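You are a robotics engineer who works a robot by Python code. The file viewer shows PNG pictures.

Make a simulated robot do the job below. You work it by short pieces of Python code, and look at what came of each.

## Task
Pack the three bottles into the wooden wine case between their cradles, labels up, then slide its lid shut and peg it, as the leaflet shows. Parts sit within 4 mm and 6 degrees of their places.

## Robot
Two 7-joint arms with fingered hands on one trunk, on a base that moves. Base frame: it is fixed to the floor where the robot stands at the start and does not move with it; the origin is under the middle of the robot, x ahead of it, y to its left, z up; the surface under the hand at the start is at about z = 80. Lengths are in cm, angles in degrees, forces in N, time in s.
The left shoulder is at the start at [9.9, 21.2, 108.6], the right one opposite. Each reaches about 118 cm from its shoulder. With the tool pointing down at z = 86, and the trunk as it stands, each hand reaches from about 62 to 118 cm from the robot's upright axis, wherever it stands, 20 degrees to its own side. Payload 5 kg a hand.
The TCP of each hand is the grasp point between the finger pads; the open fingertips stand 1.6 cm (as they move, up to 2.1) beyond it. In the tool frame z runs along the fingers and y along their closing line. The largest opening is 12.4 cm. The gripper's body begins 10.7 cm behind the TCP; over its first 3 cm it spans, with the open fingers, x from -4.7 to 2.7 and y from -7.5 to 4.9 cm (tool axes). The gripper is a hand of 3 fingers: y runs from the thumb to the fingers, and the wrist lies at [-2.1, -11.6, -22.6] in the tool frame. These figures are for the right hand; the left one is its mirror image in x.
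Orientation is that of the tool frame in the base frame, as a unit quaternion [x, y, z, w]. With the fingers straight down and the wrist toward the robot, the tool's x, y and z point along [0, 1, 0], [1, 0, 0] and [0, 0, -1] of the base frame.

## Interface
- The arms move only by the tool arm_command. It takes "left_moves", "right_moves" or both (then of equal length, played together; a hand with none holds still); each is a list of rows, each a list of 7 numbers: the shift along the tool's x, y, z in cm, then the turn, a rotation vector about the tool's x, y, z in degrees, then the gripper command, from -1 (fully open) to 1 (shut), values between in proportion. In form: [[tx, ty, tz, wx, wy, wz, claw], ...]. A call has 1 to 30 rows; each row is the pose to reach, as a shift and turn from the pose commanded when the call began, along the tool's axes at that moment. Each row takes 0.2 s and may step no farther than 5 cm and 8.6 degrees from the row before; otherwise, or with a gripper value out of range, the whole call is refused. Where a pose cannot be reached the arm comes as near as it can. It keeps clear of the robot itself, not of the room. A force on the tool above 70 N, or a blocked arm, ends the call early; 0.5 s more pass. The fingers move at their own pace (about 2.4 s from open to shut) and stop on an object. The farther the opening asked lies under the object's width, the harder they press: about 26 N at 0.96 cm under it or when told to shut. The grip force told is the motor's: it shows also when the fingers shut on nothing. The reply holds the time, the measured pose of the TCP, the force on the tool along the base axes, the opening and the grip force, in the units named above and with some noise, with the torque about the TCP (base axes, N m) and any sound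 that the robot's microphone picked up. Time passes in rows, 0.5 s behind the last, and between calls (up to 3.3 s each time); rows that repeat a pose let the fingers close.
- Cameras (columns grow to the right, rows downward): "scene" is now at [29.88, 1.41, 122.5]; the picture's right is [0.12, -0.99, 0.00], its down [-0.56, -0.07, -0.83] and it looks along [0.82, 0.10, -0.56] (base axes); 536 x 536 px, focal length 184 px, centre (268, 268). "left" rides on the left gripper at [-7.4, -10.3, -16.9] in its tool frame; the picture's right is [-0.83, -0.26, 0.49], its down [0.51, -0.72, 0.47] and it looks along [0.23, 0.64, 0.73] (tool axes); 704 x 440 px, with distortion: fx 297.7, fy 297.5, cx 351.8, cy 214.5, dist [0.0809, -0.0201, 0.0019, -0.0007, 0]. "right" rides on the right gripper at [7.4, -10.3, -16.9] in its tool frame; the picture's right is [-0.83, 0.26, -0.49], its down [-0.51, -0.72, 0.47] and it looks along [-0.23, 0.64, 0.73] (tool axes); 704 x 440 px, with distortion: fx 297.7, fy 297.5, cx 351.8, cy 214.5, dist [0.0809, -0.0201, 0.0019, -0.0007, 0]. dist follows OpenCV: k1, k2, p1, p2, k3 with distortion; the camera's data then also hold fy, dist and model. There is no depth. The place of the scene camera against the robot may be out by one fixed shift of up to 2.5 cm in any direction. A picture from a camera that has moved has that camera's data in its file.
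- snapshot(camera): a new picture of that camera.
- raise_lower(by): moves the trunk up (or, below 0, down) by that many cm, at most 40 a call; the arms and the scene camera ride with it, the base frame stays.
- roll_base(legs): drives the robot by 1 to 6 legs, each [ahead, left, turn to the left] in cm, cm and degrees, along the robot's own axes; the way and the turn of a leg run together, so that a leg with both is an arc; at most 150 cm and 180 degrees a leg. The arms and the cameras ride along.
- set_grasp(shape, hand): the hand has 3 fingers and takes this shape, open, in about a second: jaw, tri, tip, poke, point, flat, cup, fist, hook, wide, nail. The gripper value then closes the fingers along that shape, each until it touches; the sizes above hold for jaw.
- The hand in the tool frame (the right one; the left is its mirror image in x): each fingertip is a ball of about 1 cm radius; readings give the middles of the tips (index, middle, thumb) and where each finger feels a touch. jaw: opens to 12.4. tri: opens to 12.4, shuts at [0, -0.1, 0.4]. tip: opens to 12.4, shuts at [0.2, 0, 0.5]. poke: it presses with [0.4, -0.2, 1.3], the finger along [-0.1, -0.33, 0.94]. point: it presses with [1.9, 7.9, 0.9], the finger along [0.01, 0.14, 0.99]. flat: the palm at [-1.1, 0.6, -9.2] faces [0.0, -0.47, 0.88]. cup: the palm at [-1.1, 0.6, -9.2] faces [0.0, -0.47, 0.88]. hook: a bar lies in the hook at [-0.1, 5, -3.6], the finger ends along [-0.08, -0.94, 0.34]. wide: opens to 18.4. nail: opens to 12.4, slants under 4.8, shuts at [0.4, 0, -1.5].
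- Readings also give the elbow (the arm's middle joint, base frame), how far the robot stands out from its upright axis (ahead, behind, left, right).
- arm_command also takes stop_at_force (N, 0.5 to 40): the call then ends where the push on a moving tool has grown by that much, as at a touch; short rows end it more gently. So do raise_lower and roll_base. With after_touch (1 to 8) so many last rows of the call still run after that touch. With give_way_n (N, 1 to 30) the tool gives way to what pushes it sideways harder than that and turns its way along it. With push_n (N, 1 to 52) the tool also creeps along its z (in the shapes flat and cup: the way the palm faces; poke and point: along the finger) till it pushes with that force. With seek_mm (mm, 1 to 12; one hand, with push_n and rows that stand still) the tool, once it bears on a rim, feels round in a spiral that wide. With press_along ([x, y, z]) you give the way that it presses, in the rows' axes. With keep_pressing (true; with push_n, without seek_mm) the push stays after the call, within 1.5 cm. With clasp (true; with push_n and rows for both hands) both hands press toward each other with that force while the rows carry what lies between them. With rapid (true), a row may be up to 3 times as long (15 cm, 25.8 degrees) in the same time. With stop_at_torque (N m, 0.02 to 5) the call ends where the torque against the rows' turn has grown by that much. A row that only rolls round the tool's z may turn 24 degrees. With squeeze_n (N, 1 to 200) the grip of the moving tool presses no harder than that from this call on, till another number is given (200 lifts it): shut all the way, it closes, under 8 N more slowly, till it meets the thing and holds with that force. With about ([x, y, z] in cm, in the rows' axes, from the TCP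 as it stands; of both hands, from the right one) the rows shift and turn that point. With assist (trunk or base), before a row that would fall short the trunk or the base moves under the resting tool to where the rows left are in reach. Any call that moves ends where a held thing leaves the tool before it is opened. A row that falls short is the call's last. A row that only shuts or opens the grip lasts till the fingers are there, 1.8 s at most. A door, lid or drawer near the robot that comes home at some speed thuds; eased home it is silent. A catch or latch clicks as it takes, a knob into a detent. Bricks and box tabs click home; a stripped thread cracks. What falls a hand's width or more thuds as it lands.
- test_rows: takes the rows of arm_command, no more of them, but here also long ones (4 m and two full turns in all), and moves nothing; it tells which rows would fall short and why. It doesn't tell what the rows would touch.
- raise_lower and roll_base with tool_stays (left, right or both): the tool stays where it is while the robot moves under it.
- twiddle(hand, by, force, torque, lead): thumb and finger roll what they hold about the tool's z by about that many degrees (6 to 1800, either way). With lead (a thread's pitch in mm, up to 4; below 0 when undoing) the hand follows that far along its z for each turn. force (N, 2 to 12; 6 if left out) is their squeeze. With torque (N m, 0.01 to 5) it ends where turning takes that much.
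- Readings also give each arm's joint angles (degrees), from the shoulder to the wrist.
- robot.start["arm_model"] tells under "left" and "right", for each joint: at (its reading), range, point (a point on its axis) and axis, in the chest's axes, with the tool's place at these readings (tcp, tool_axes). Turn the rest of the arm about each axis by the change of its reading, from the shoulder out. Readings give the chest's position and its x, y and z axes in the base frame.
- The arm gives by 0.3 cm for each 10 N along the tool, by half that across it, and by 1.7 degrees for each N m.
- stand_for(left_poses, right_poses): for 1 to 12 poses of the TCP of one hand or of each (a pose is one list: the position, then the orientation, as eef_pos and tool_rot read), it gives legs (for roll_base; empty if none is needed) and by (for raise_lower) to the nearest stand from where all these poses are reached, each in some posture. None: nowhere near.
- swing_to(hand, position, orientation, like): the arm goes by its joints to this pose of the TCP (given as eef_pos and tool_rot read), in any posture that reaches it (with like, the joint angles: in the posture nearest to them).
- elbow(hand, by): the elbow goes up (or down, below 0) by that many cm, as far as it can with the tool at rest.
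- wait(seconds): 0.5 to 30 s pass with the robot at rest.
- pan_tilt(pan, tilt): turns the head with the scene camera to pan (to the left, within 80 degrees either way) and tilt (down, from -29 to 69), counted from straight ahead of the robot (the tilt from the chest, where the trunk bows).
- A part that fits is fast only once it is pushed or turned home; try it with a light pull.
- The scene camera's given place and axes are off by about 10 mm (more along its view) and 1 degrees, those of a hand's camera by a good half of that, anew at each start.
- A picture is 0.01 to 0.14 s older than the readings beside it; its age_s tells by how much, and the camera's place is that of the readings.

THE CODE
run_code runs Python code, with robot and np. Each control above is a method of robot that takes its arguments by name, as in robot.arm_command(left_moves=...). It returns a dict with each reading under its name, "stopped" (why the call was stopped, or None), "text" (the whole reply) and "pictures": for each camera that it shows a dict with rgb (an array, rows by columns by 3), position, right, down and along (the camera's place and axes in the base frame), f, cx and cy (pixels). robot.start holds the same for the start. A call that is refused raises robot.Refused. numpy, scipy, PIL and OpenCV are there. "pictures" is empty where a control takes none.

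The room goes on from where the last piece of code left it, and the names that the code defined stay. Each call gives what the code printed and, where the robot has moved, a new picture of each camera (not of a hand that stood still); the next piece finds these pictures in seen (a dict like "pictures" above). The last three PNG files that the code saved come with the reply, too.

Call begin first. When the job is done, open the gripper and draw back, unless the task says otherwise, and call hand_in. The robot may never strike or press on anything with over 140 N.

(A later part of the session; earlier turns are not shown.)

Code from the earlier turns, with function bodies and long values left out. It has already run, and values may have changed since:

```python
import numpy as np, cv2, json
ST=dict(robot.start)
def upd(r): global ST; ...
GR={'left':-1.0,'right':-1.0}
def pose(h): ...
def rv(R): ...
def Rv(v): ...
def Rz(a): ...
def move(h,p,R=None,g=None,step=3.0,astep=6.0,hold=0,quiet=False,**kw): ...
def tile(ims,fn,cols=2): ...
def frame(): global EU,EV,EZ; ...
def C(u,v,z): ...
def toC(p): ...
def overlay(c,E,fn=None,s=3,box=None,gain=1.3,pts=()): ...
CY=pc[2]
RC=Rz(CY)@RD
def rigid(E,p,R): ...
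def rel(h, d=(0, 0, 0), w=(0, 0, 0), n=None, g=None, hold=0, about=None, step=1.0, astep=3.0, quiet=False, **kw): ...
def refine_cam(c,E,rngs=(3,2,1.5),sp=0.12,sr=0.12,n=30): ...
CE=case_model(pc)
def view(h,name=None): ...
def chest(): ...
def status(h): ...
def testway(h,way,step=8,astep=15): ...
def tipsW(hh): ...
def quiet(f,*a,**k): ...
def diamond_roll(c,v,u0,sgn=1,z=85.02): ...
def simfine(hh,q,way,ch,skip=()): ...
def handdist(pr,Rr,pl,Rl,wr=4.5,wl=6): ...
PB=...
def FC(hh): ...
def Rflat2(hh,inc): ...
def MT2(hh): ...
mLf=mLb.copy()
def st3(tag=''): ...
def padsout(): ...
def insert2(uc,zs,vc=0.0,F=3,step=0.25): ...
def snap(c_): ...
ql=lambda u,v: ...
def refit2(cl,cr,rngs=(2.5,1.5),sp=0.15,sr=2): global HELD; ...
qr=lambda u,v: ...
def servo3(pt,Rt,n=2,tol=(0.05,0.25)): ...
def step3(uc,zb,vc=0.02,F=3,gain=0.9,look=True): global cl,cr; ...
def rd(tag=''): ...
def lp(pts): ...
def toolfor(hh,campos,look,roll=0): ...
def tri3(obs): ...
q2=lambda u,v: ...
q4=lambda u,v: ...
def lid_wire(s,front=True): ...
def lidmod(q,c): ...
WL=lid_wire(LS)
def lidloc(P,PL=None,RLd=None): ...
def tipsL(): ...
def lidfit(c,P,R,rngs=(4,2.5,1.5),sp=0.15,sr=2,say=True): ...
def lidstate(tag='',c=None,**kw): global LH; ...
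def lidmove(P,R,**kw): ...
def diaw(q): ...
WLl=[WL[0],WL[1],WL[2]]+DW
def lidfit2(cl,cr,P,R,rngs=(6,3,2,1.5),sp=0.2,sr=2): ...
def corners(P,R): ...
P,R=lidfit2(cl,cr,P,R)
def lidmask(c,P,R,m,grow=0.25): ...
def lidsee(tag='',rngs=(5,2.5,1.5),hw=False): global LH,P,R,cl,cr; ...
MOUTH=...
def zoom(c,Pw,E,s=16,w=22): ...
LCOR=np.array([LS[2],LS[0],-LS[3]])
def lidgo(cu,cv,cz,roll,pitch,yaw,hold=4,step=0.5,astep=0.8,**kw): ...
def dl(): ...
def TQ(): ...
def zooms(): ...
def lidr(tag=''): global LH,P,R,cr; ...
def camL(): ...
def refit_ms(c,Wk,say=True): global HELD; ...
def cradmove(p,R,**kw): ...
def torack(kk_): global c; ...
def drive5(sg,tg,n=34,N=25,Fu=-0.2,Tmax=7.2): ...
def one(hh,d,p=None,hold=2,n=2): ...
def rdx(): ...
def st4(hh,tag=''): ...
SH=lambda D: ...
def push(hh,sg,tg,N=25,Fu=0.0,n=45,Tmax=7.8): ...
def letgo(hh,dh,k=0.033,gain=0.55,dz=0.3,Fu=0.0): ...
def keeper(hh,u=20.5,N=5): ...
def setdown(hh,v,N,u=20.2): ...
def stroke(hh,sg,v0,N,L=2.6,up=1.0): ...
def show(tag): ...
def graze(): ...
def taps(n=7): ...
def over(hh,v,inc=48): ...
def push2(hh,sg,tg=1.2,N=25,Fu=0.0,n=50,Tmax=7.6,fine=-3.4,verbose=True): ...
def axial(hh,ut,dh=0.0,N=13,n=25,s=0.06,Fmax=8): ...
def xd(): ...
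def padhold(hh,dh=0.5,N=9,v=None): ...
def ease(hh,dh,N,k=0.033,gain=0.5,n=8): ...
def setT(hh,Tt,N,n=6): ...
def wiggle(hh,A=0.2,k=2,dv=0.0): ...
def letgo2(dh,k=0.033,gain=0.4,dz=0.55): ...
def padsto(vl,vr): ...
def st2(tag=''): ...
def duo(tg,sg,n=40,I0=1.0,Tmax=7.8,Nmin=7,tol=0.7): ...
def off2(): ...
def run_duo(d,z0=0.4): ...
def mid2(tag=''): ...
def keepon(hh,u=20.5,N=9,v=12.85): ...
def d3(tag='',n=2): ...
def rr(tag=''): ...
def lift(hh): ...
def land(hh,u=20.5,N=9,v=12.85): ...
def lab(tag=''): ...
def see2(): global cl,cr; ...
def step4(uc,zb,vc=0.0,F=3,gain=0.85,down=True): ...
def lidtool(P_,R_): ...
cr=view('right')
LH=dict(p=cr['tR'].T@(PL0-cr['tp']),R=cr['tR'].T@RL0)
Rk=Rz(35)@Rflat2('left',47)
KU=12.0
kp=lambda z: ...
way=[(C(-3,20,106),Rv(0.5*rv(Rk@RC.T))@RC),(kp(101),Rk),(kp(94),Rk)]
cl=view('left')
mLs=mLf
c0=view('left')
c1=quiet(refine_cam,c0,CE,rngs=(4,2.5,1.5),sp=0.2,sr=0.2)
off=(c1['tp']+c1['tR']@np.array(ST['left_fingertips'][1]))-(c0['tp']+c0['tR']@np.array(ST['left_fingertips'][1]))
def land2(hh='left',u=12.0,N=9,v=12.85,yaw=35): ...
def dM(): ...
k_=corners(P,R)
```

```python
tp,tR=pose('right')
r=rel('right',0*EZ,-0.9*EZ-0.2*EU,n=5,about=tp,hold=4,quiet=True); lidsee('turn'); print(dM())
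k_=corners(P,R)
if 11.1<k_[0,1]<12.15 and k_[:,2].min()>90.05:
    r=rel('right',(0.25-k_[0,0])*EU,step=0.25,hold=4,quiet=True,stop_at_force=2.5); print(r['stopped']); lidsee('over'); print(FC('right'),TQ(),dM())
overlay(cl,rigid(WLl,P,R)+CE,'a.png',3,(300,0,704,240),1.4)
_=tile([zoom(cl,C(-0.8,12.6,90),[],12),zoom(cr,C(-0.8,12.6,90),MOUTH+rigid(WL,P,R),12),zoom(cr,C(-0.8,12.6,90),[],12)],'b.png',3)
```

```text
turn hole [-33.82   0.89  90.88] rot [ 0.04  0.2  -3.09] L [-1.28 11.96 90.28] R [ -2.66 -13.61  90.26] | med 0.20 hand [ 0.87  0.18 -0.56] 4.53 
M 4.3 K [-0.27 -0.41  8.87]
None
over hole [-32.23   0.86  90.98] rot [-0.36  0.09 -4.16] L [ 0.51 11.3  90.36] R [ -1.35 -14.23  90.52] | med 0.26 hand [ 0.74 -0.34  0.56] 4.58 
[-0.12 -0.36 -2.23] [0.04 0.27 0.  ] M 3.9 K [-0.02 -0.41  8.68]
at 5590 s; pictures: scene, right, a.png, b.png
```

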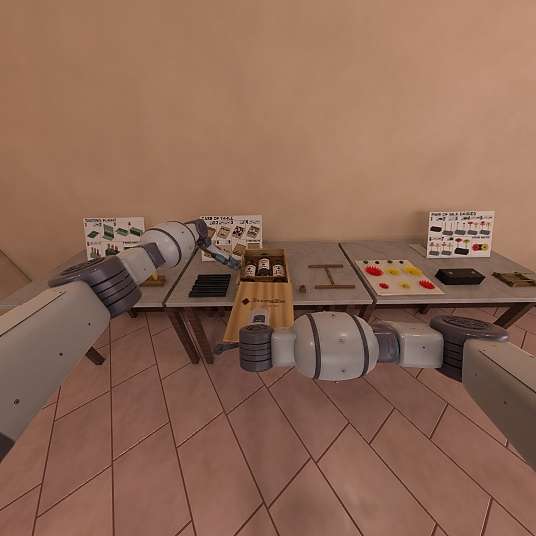

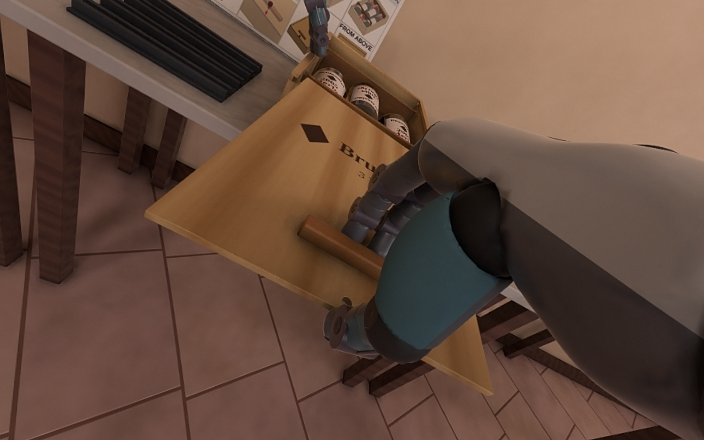

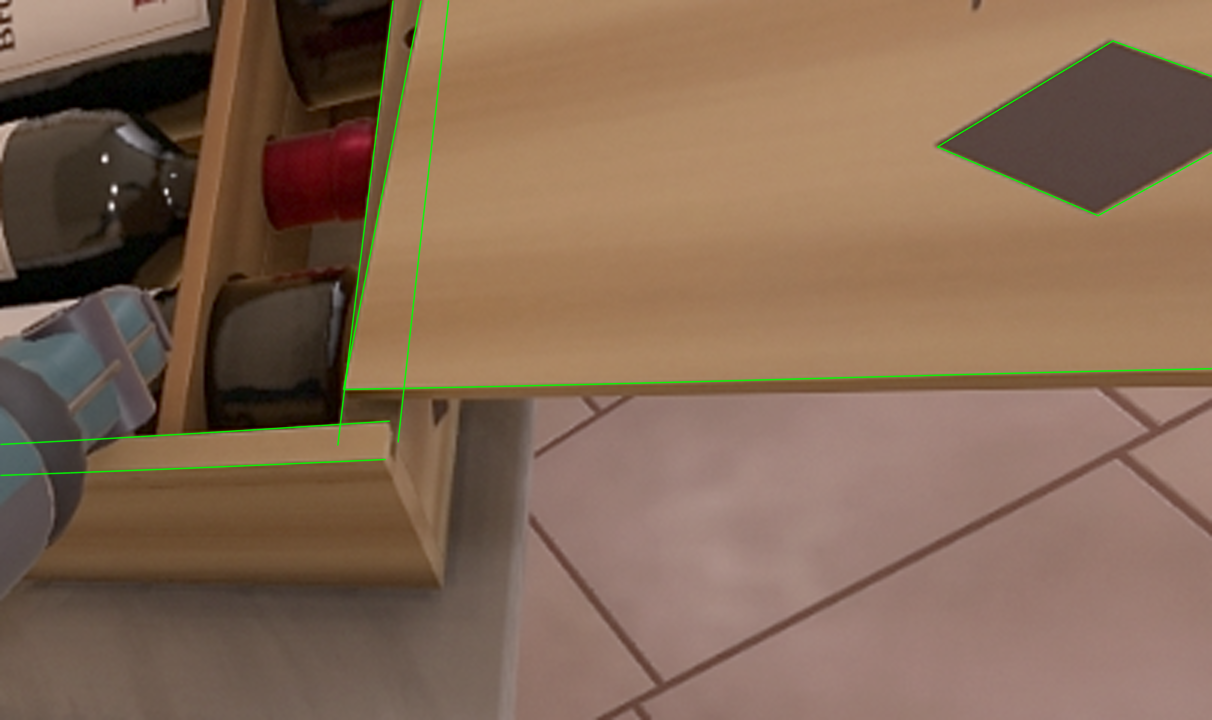

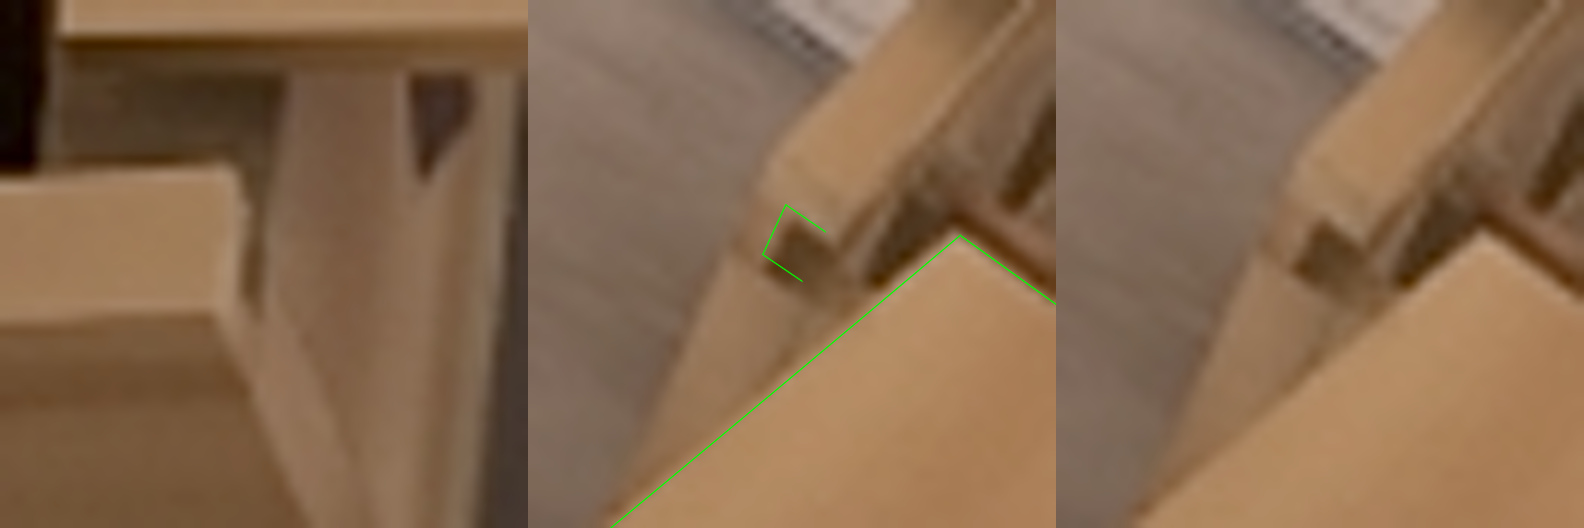

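```python
def zz(): 
    overlay(cl,rigid(WLl,P,R)+CE,'a.png',3,(300,0,704,240),1.4)
    tile([zoom(cl,C(-0.8,12.6,90),[],12),zoom(cr,C(-0.8,12.6,90),MOUTH+rigid(WL,P,R),12),zoom(cr,C(-0.8,12.6,90),[],12)],'b.png',3)
r=rel('right',-0.75*EZ,n=4,hold=3,quiet=True); lidsee('down'); print(FC('right'),TQ(),dM())
if corners(P,R)[0,2]>89.9 or TQ()[1]>0.24:
    r=rel('right',-0.25*EZ,n=2,hold=3,quiet=True); lidsee('down2'); print(FC('right'),TQ(),dM())
r=rel('right',0.7*EV,n=4,hold=3,quiet=True); lidsee('left'); print(FC('right'),TQ(),dM())
zz()
```

```text
down hole [-32.31   0.82  90.15] rot [-0.37 -0.25 -3.02] L [ 0.22 11.92 89.72] R [ -1.13 -13.64  89.88] | med 0.23 hand [ 0.49 -0.14 -0.64] 4.54 
[ 0.03 -0.09 -2.01] [0.05 0.28 0.02] M 3.7 K [-0.7   0.13  8.75]
down2 hole [-32.33   0.89  90.06] rot [-0.23 -0.44 -3.05] L [ 0.21 11.98 89.76] R [ -1.15 -13.58  89.85] | med 0.21 hand [ 0.04  0.03 -0.64] 4.54 
[-0.22 -0.36 -2.06] [-0.02  0.23  0.04] M 4.1 K [-0.28 -0.43  8.59]
left hole [-32.28   1.85  89.83] rot [-0.34 -0.78 -4.02] L [ 0.44 12.38 89.7 ] R [ -1.35 -13.15  89.84] | med 0.26 hand [-0.19 -0.41  0.34] 4.55 
[ 0.17 -0.21 -2.01] [ 0.04  0.24 -0.02] M 4.1 K [-0.89  0.31  9.21]
at 5595 s; pictures: scene, right, a.png, b.png
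```

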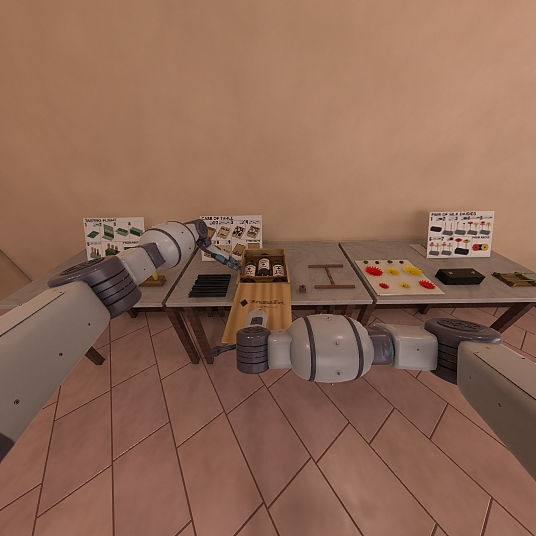

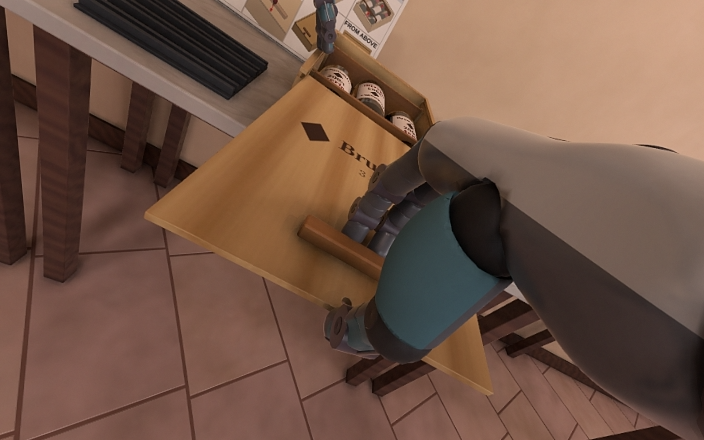

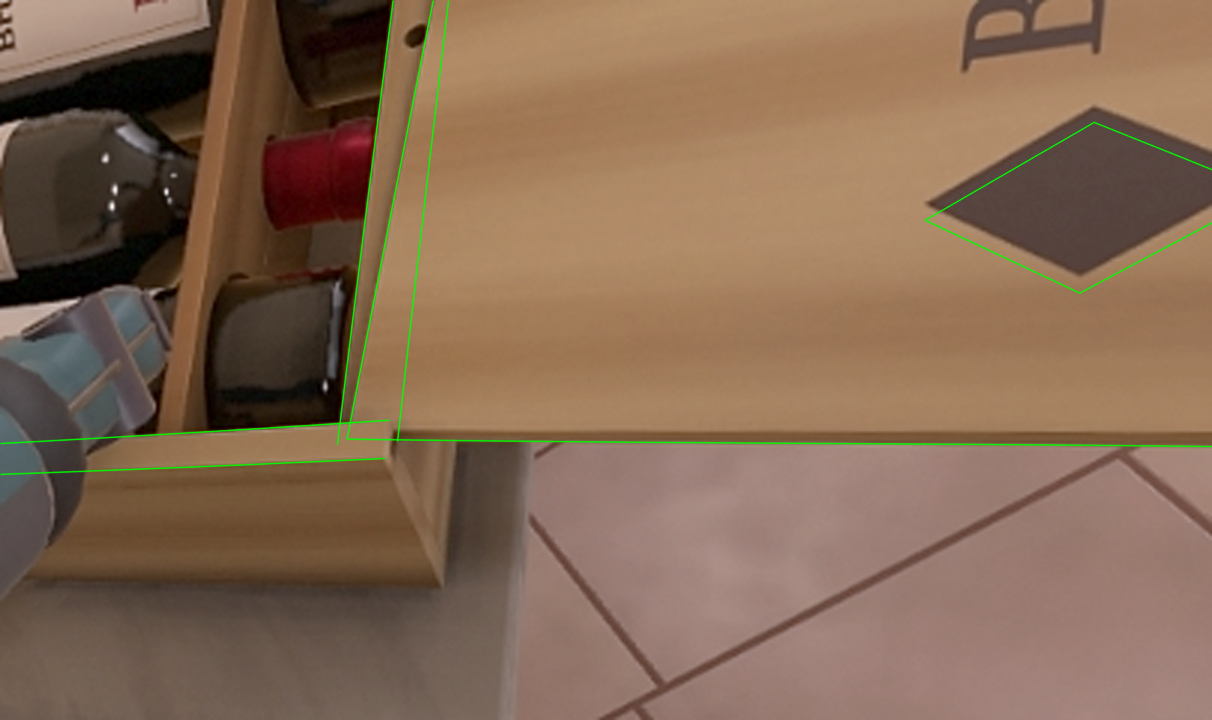

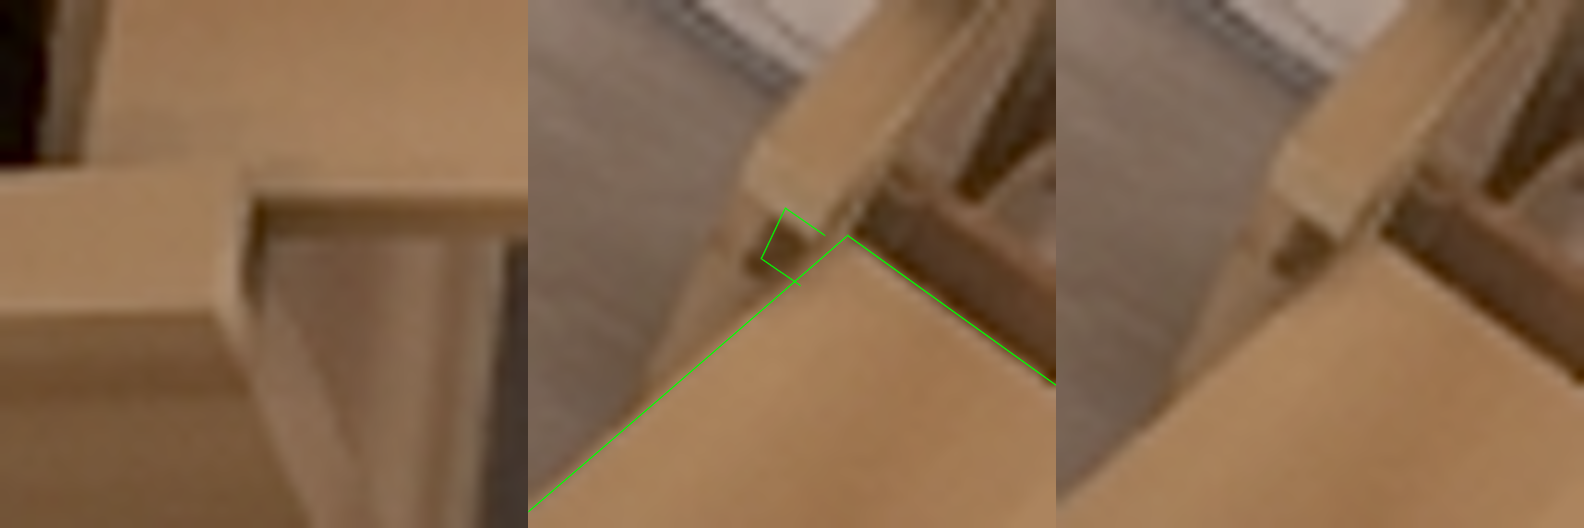

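```python
lidsee('refit',rngs=(8,6,3,1.5)); lidsee('refit',rngs=(4,2,1.5))
tp,tR=pose('right')
r=rel('right',0.15*EZ,0.8*EZ,n=4,about=tp,hold=3,quiet=True); lidsee('swing',rngs=(8,5,2.5,1.5)); print(FC('right'),TQ(),dM())
zz()
```

```text
refit hole [-32.3    1.62  90.04] rot [-0.04 -0.41 -3.96] L [ 0.41 12.19 89.76] R [ -1.35 -13.35  89.77] | med 0.16 hand [ 0.14 -0.06  0.24] 4.55 
refit hole [-32.29   1.6   90.05] rot [-0.06 -0.36 -3.93] L [ 0.41 12.18 89.74] R [ -1.34 -13.36  89.76] | med 0.17 hand [ 0.18 -0.06  0.23] 4.55 
swing hole [-32.34   1.59  90.24] rot [-0.09  0.04 -2.92] L [ 0.17 12.75 89.7 ] R [ -1.13 -12.82  89.74] | med 0.23 hand [ 0.49  0.01 -0.03] 4.55 
[-0.05  0.11 -1.93] [-0.01  0.25 -0.02] M 4.1 K [-0.75  0.12  9.2 ]
at 5597 s; pictures: scene, a.png, b.png
```

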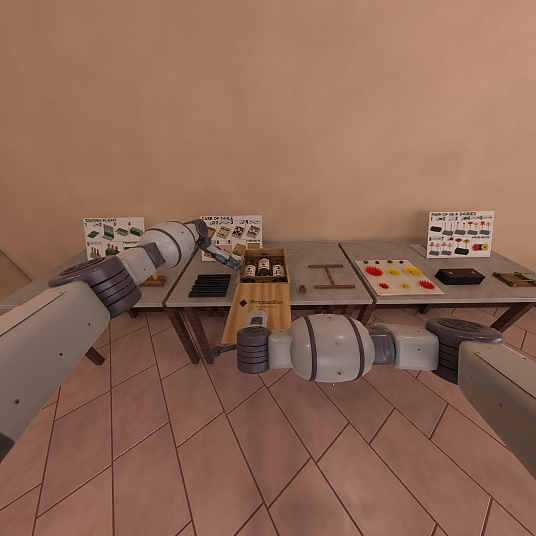

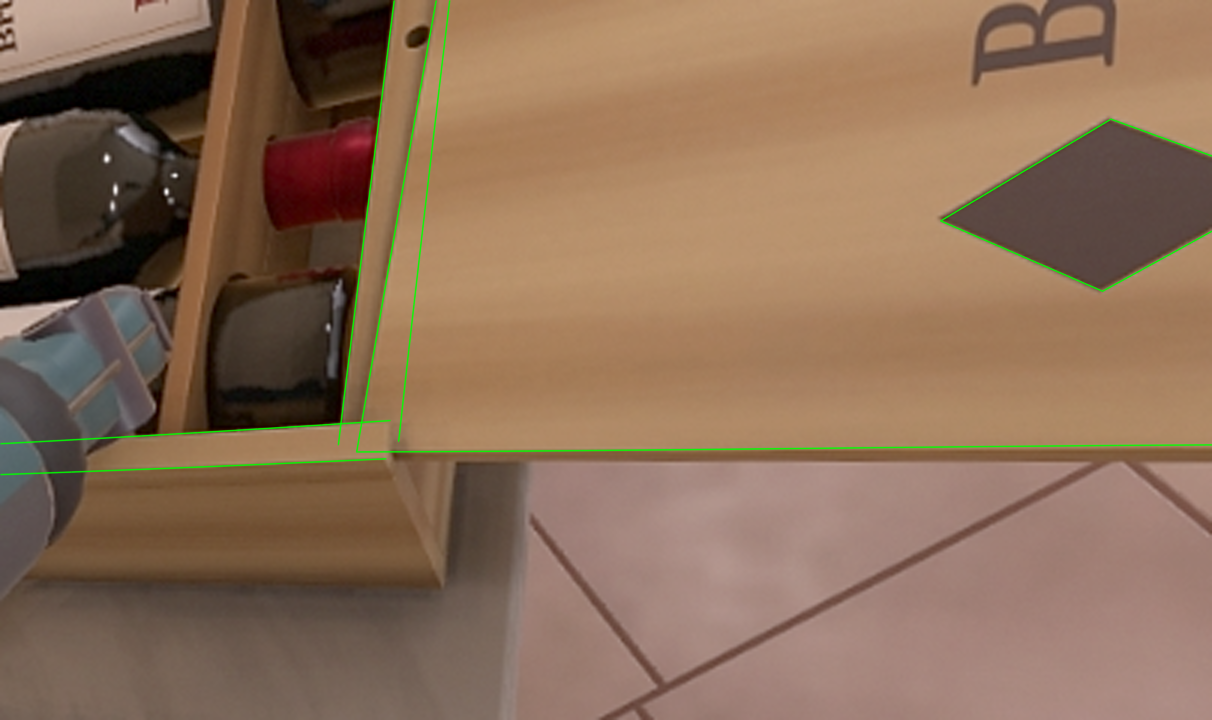

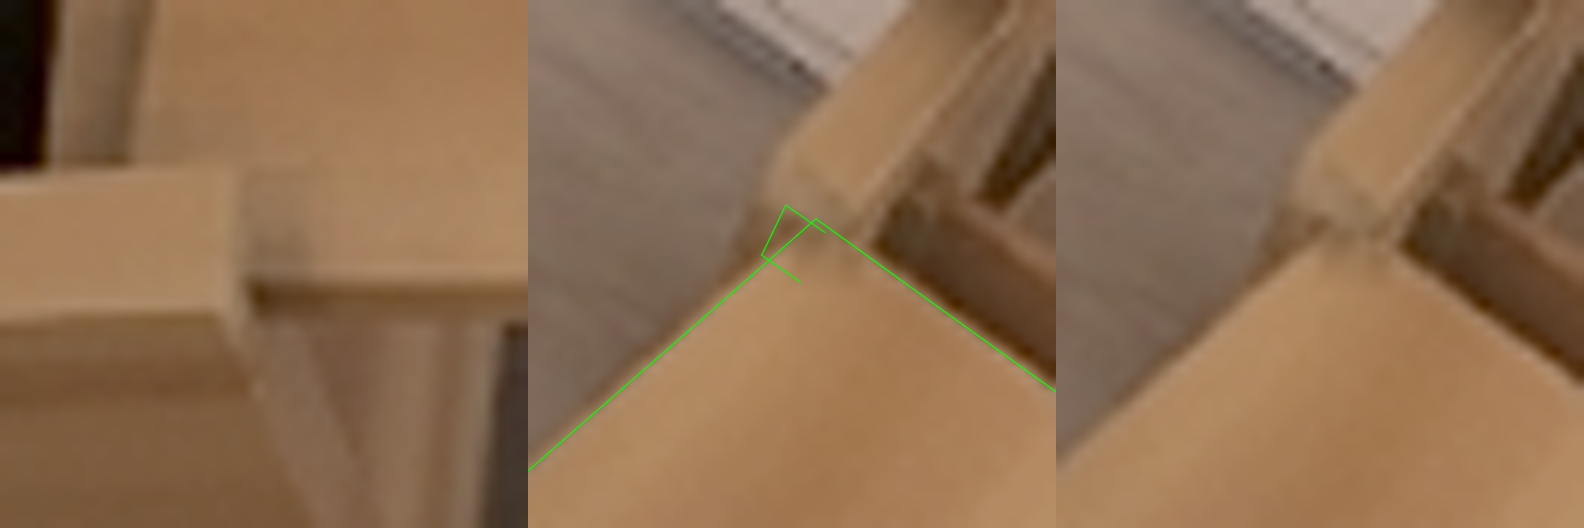

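```python
tp,tR=pose('right')
r=rel('right',0*EZ,0.5*EZ,n=3,about=tp,hold=2,quiet=True); lidsee('press',rngs=(8,5,2.5,1.5)); print(FC('right'),TQ(),dM())
tp,tR=pose('right'); kk=tp+tR@(LH['p']+LH['R']@LCOR); yw=-rv(Rz(CY).T@R)[2]
r=rel('right',0*EZ,yw*EZ,n=8,about=kk,hold=3,quiet=True); lidsee('straight',rngs=(8,5,2.5,1.5)); print(FC('right'),TQ(),dM())
zz()
```

```text
press hole [-32.38   1.63  90.06] rot [-0.24 -0.49 -2.83] L [ 0.12 12.84 89.79] R [ -1.15 -12.73  89.89] | med 0.21 hand [ 0.06 -0.38  0.24] 4.55 
[-0.03 -0.03 -2.46] [ 0.01  0.27 -0.07] M 4.2 K [-1.02  0.16  9.  ]
straight hole [-31.74   0.    90.1 ] rot [-0.33 -0.49  0.17] L [ 0.13 12.89 89.8 ] R [  0.2  -12.71  89.95] | med 0.21 hand [ 0.09 -0.49  0.39] 4.55 
[-0.14 -0.22 -2.19] [-0.03  0.31 -0.05] M 4.1 K [-0.38  0.31  8.97]
at 5600 s; pictures: scene, right, a.png, b.png
```

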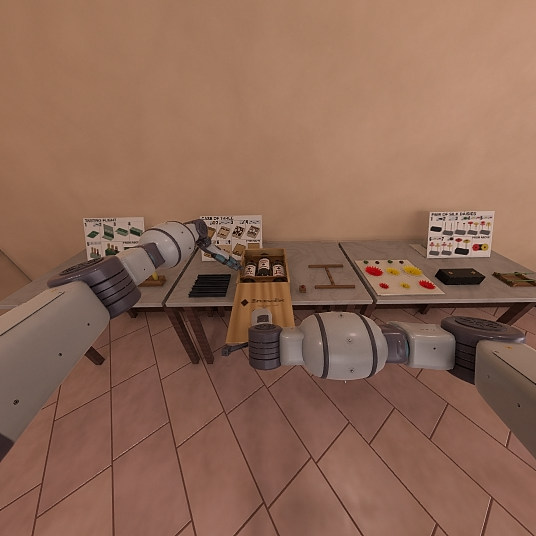

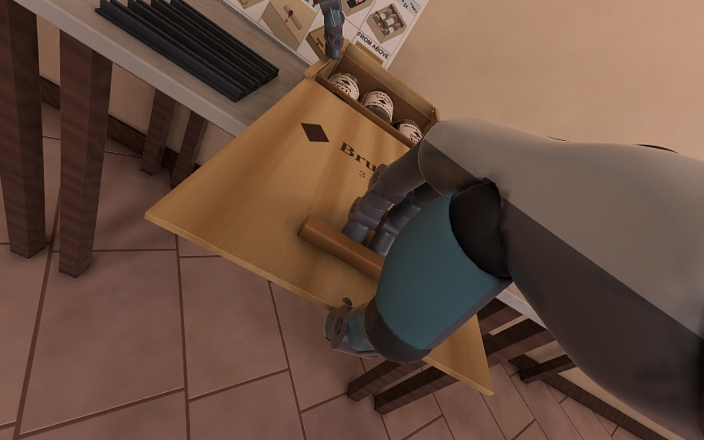

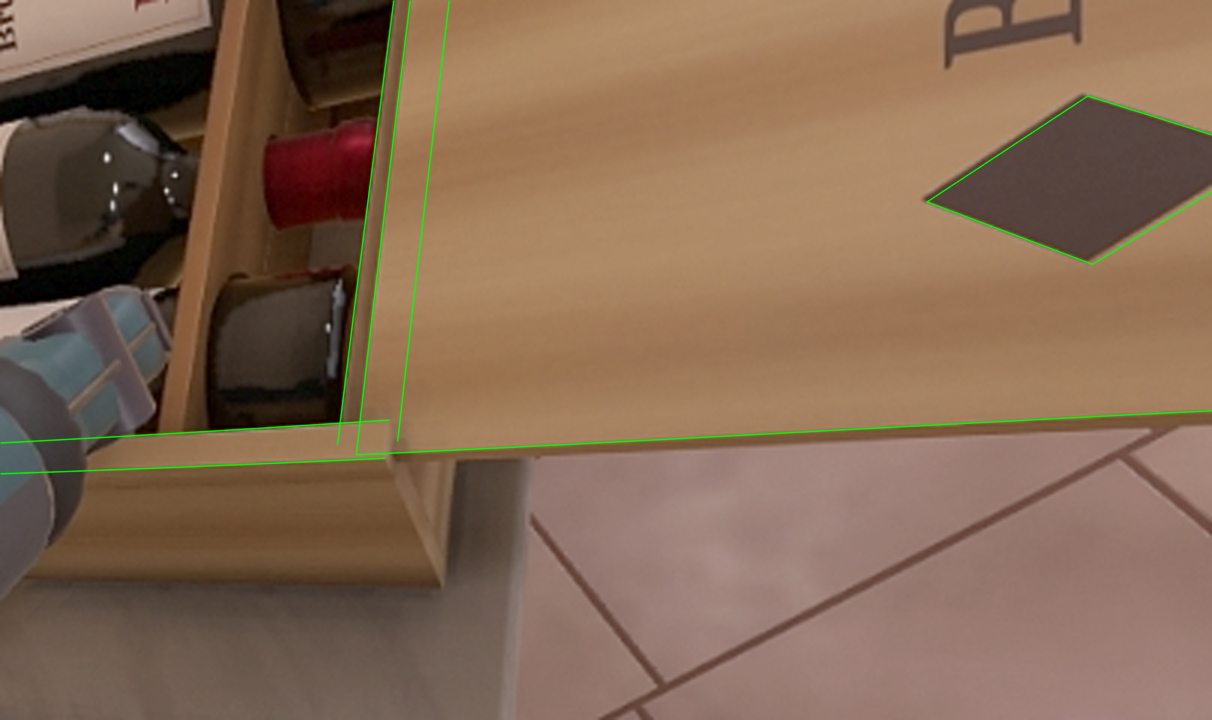

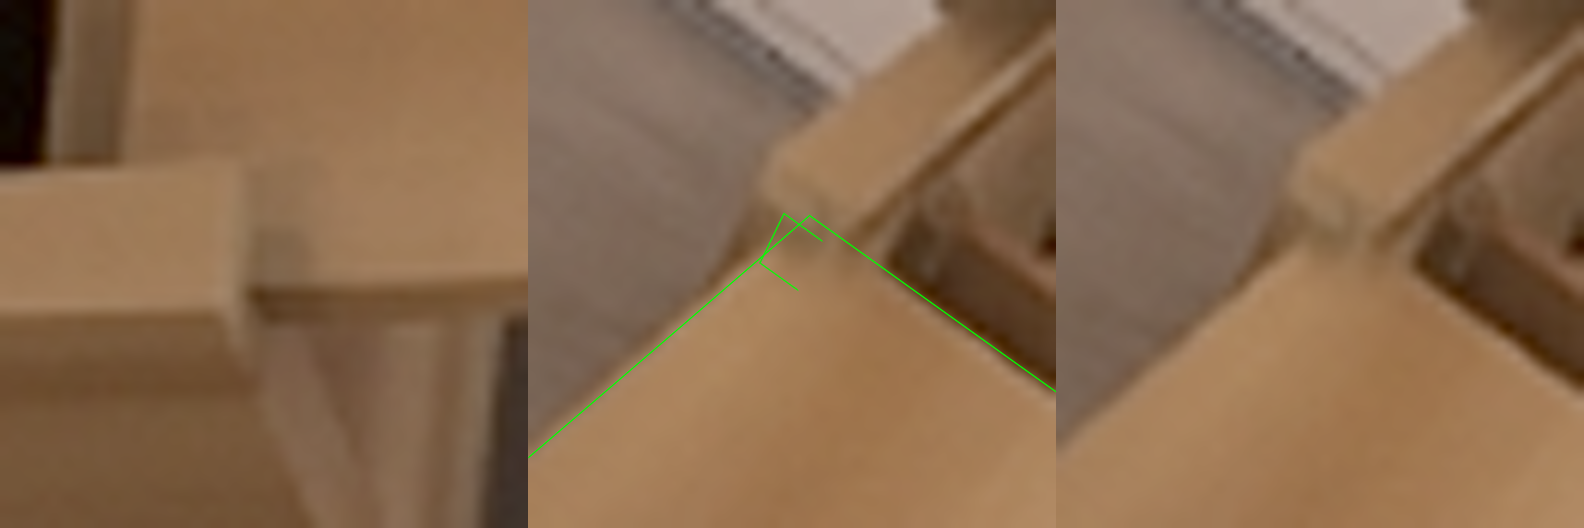

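```python
def slide(du,F=4):
    r=rel('right',du*EU-0.7*toC(P)[1]*EV+0.7*(90.33-P[2])*EZ,step=0.45,hold=3,stop_at_force=F,quiet=True)
    if r['stopped']: print('STOP',r['stopped'][:80]); upd(robot.wait(seconds=0.5))
    lidsee('in',rngs=(7,4,2.5,1.5)); print(FC('right'),TQ(),dM()); return r
r=slide(3.0)
if not r['stopped']: r=slide(4.0)
if not r['stopped']: r=slide(5.0)
overlay(cl,rigid(WLl,P,R)+CE,'a.png',2,None,1.4); _=overlay(cr,rigid(WL,P,R)+CE,'b.png',3,(100,0,560,320),1.4)
```

```text
in hole [-28.8    0.04  90.4 ] rot [-0.8   0.03 -0.09] L [ 3.12 12.78 89.7 ] R [  3.07 -12.82  90.06] | med 0.25 hand [ 0.53 -0.98  0.43] 4.55 
[-0.24 -0.66 -2.39] [ 0.    0.3  -0.11] M 4.3 K [-0.33 -0.02  9.06]
in hole [-24.7    0.04  90.23] rot [-0.62 -0.42 -0.21] L [ 7.25 12.72 89.83] R [  7.16 -12.88  90.11] | med 0.25 hand [ 0.09 -0.82  0.57] 4.55 
[ 0.15 -0.06 -2.3 ] [-0.02  0.29 -0.1 ] M 4.1 K [ 0.04 -0.76  8.77]
in hole [-19.68  -0.    90.28] rot [-0.39 -0.29 -0.13] L [12.25 12.72 89.86] R [ 12.19 -12.88  90.03] | med 0.21 hand [ 0.22 -0.69  0.62] 4.55 
[-0.35 -0.19 -1.96] [-0.03  0.28 -0.02] M 4.4 K [-0.47  0.28  8.81]
at 5608 s; pictures: scene, right, a.png, b.png
```

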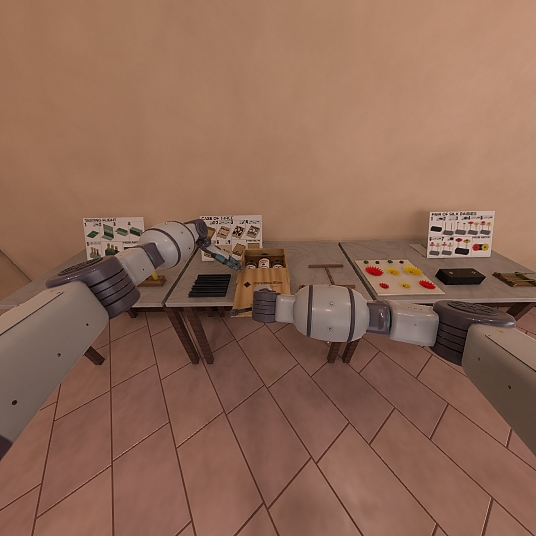

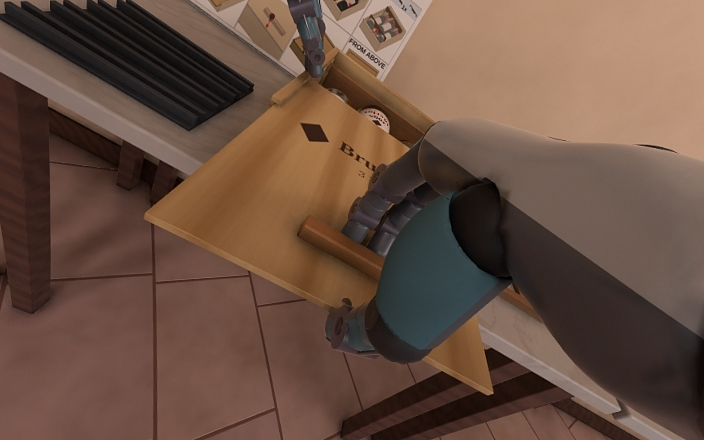

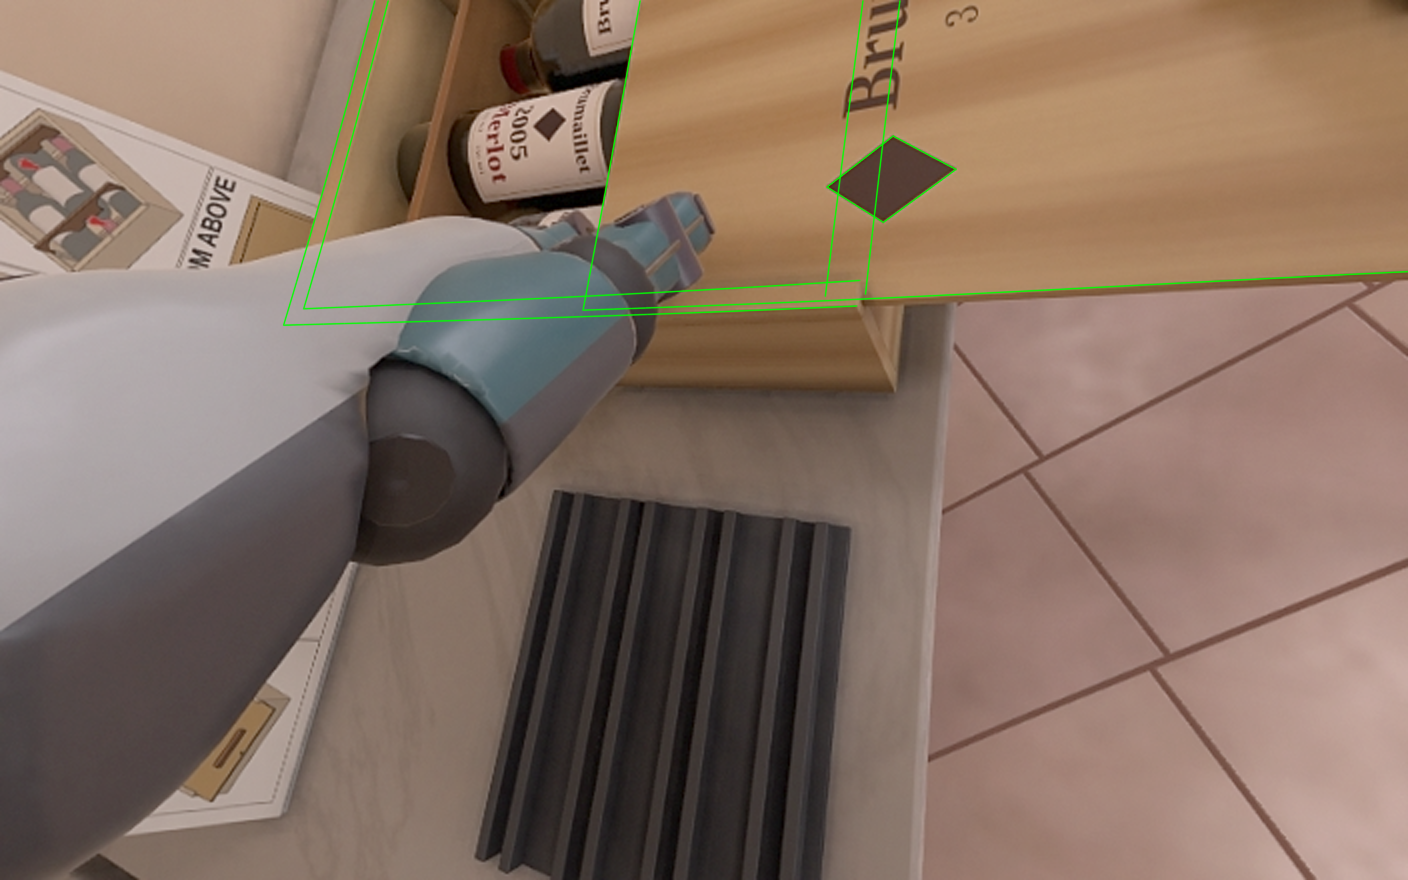

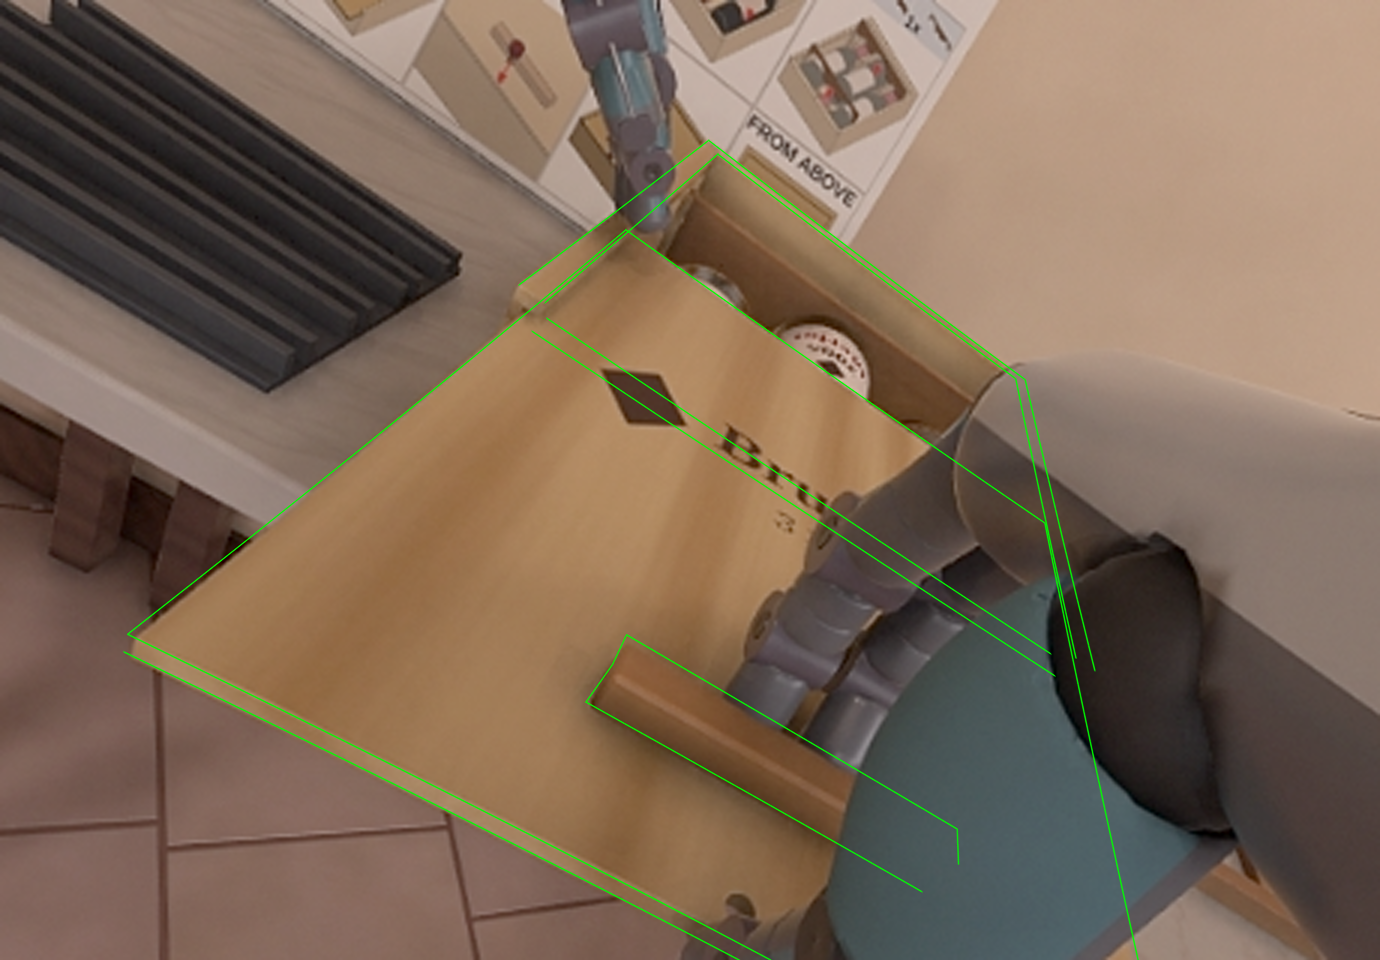

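```python
r=slide(6.0)
if not r['stopped']: r=slide(6.0)
if not r['stopped']: r=slide(-2.0-toC(P)[0])
status('right'); print('hand gap',handdist(*pose('right'),*pose('left')),tipsW('left')[1])
overlay(cl,rigid(WL,P,R)+CE,'a.png',3,(200,0,704,240),1.4); _=overlay(cr,rigid(WL,P,R)+CE,'b.png',3,(100,0,560,400),1.4)
```

```text
STOP stopped in row 7 (right hand): the force on the tool changed by as much as was a
in hole [-17.78   0.01  90.22] rot [-0.27 -0.48 -0.16] L [14.16 12.72 89.92] R [ 14.08 -12.88  90.04] | med 0.23 hand [ 0.15 -0.52  0.76] 4.56 
[ 0.21 -0.09 -1.29] [-0.02  0.22  0.02] M 4.1 K [-0.9  -0.04  8.86]
right q [76.8, 28.4, -87.4, 103.2, 15.0, -75.6, 83.5] elbow [15.02, -40.58, 115.51] arm clr (np.float64(27.08), 'caseF', 8)
hand gap (np.float64(21.1), 14, 18) [12.03 12.86 91.68]
at 5610 s; pictures: scene, right, a.png, b.png
```

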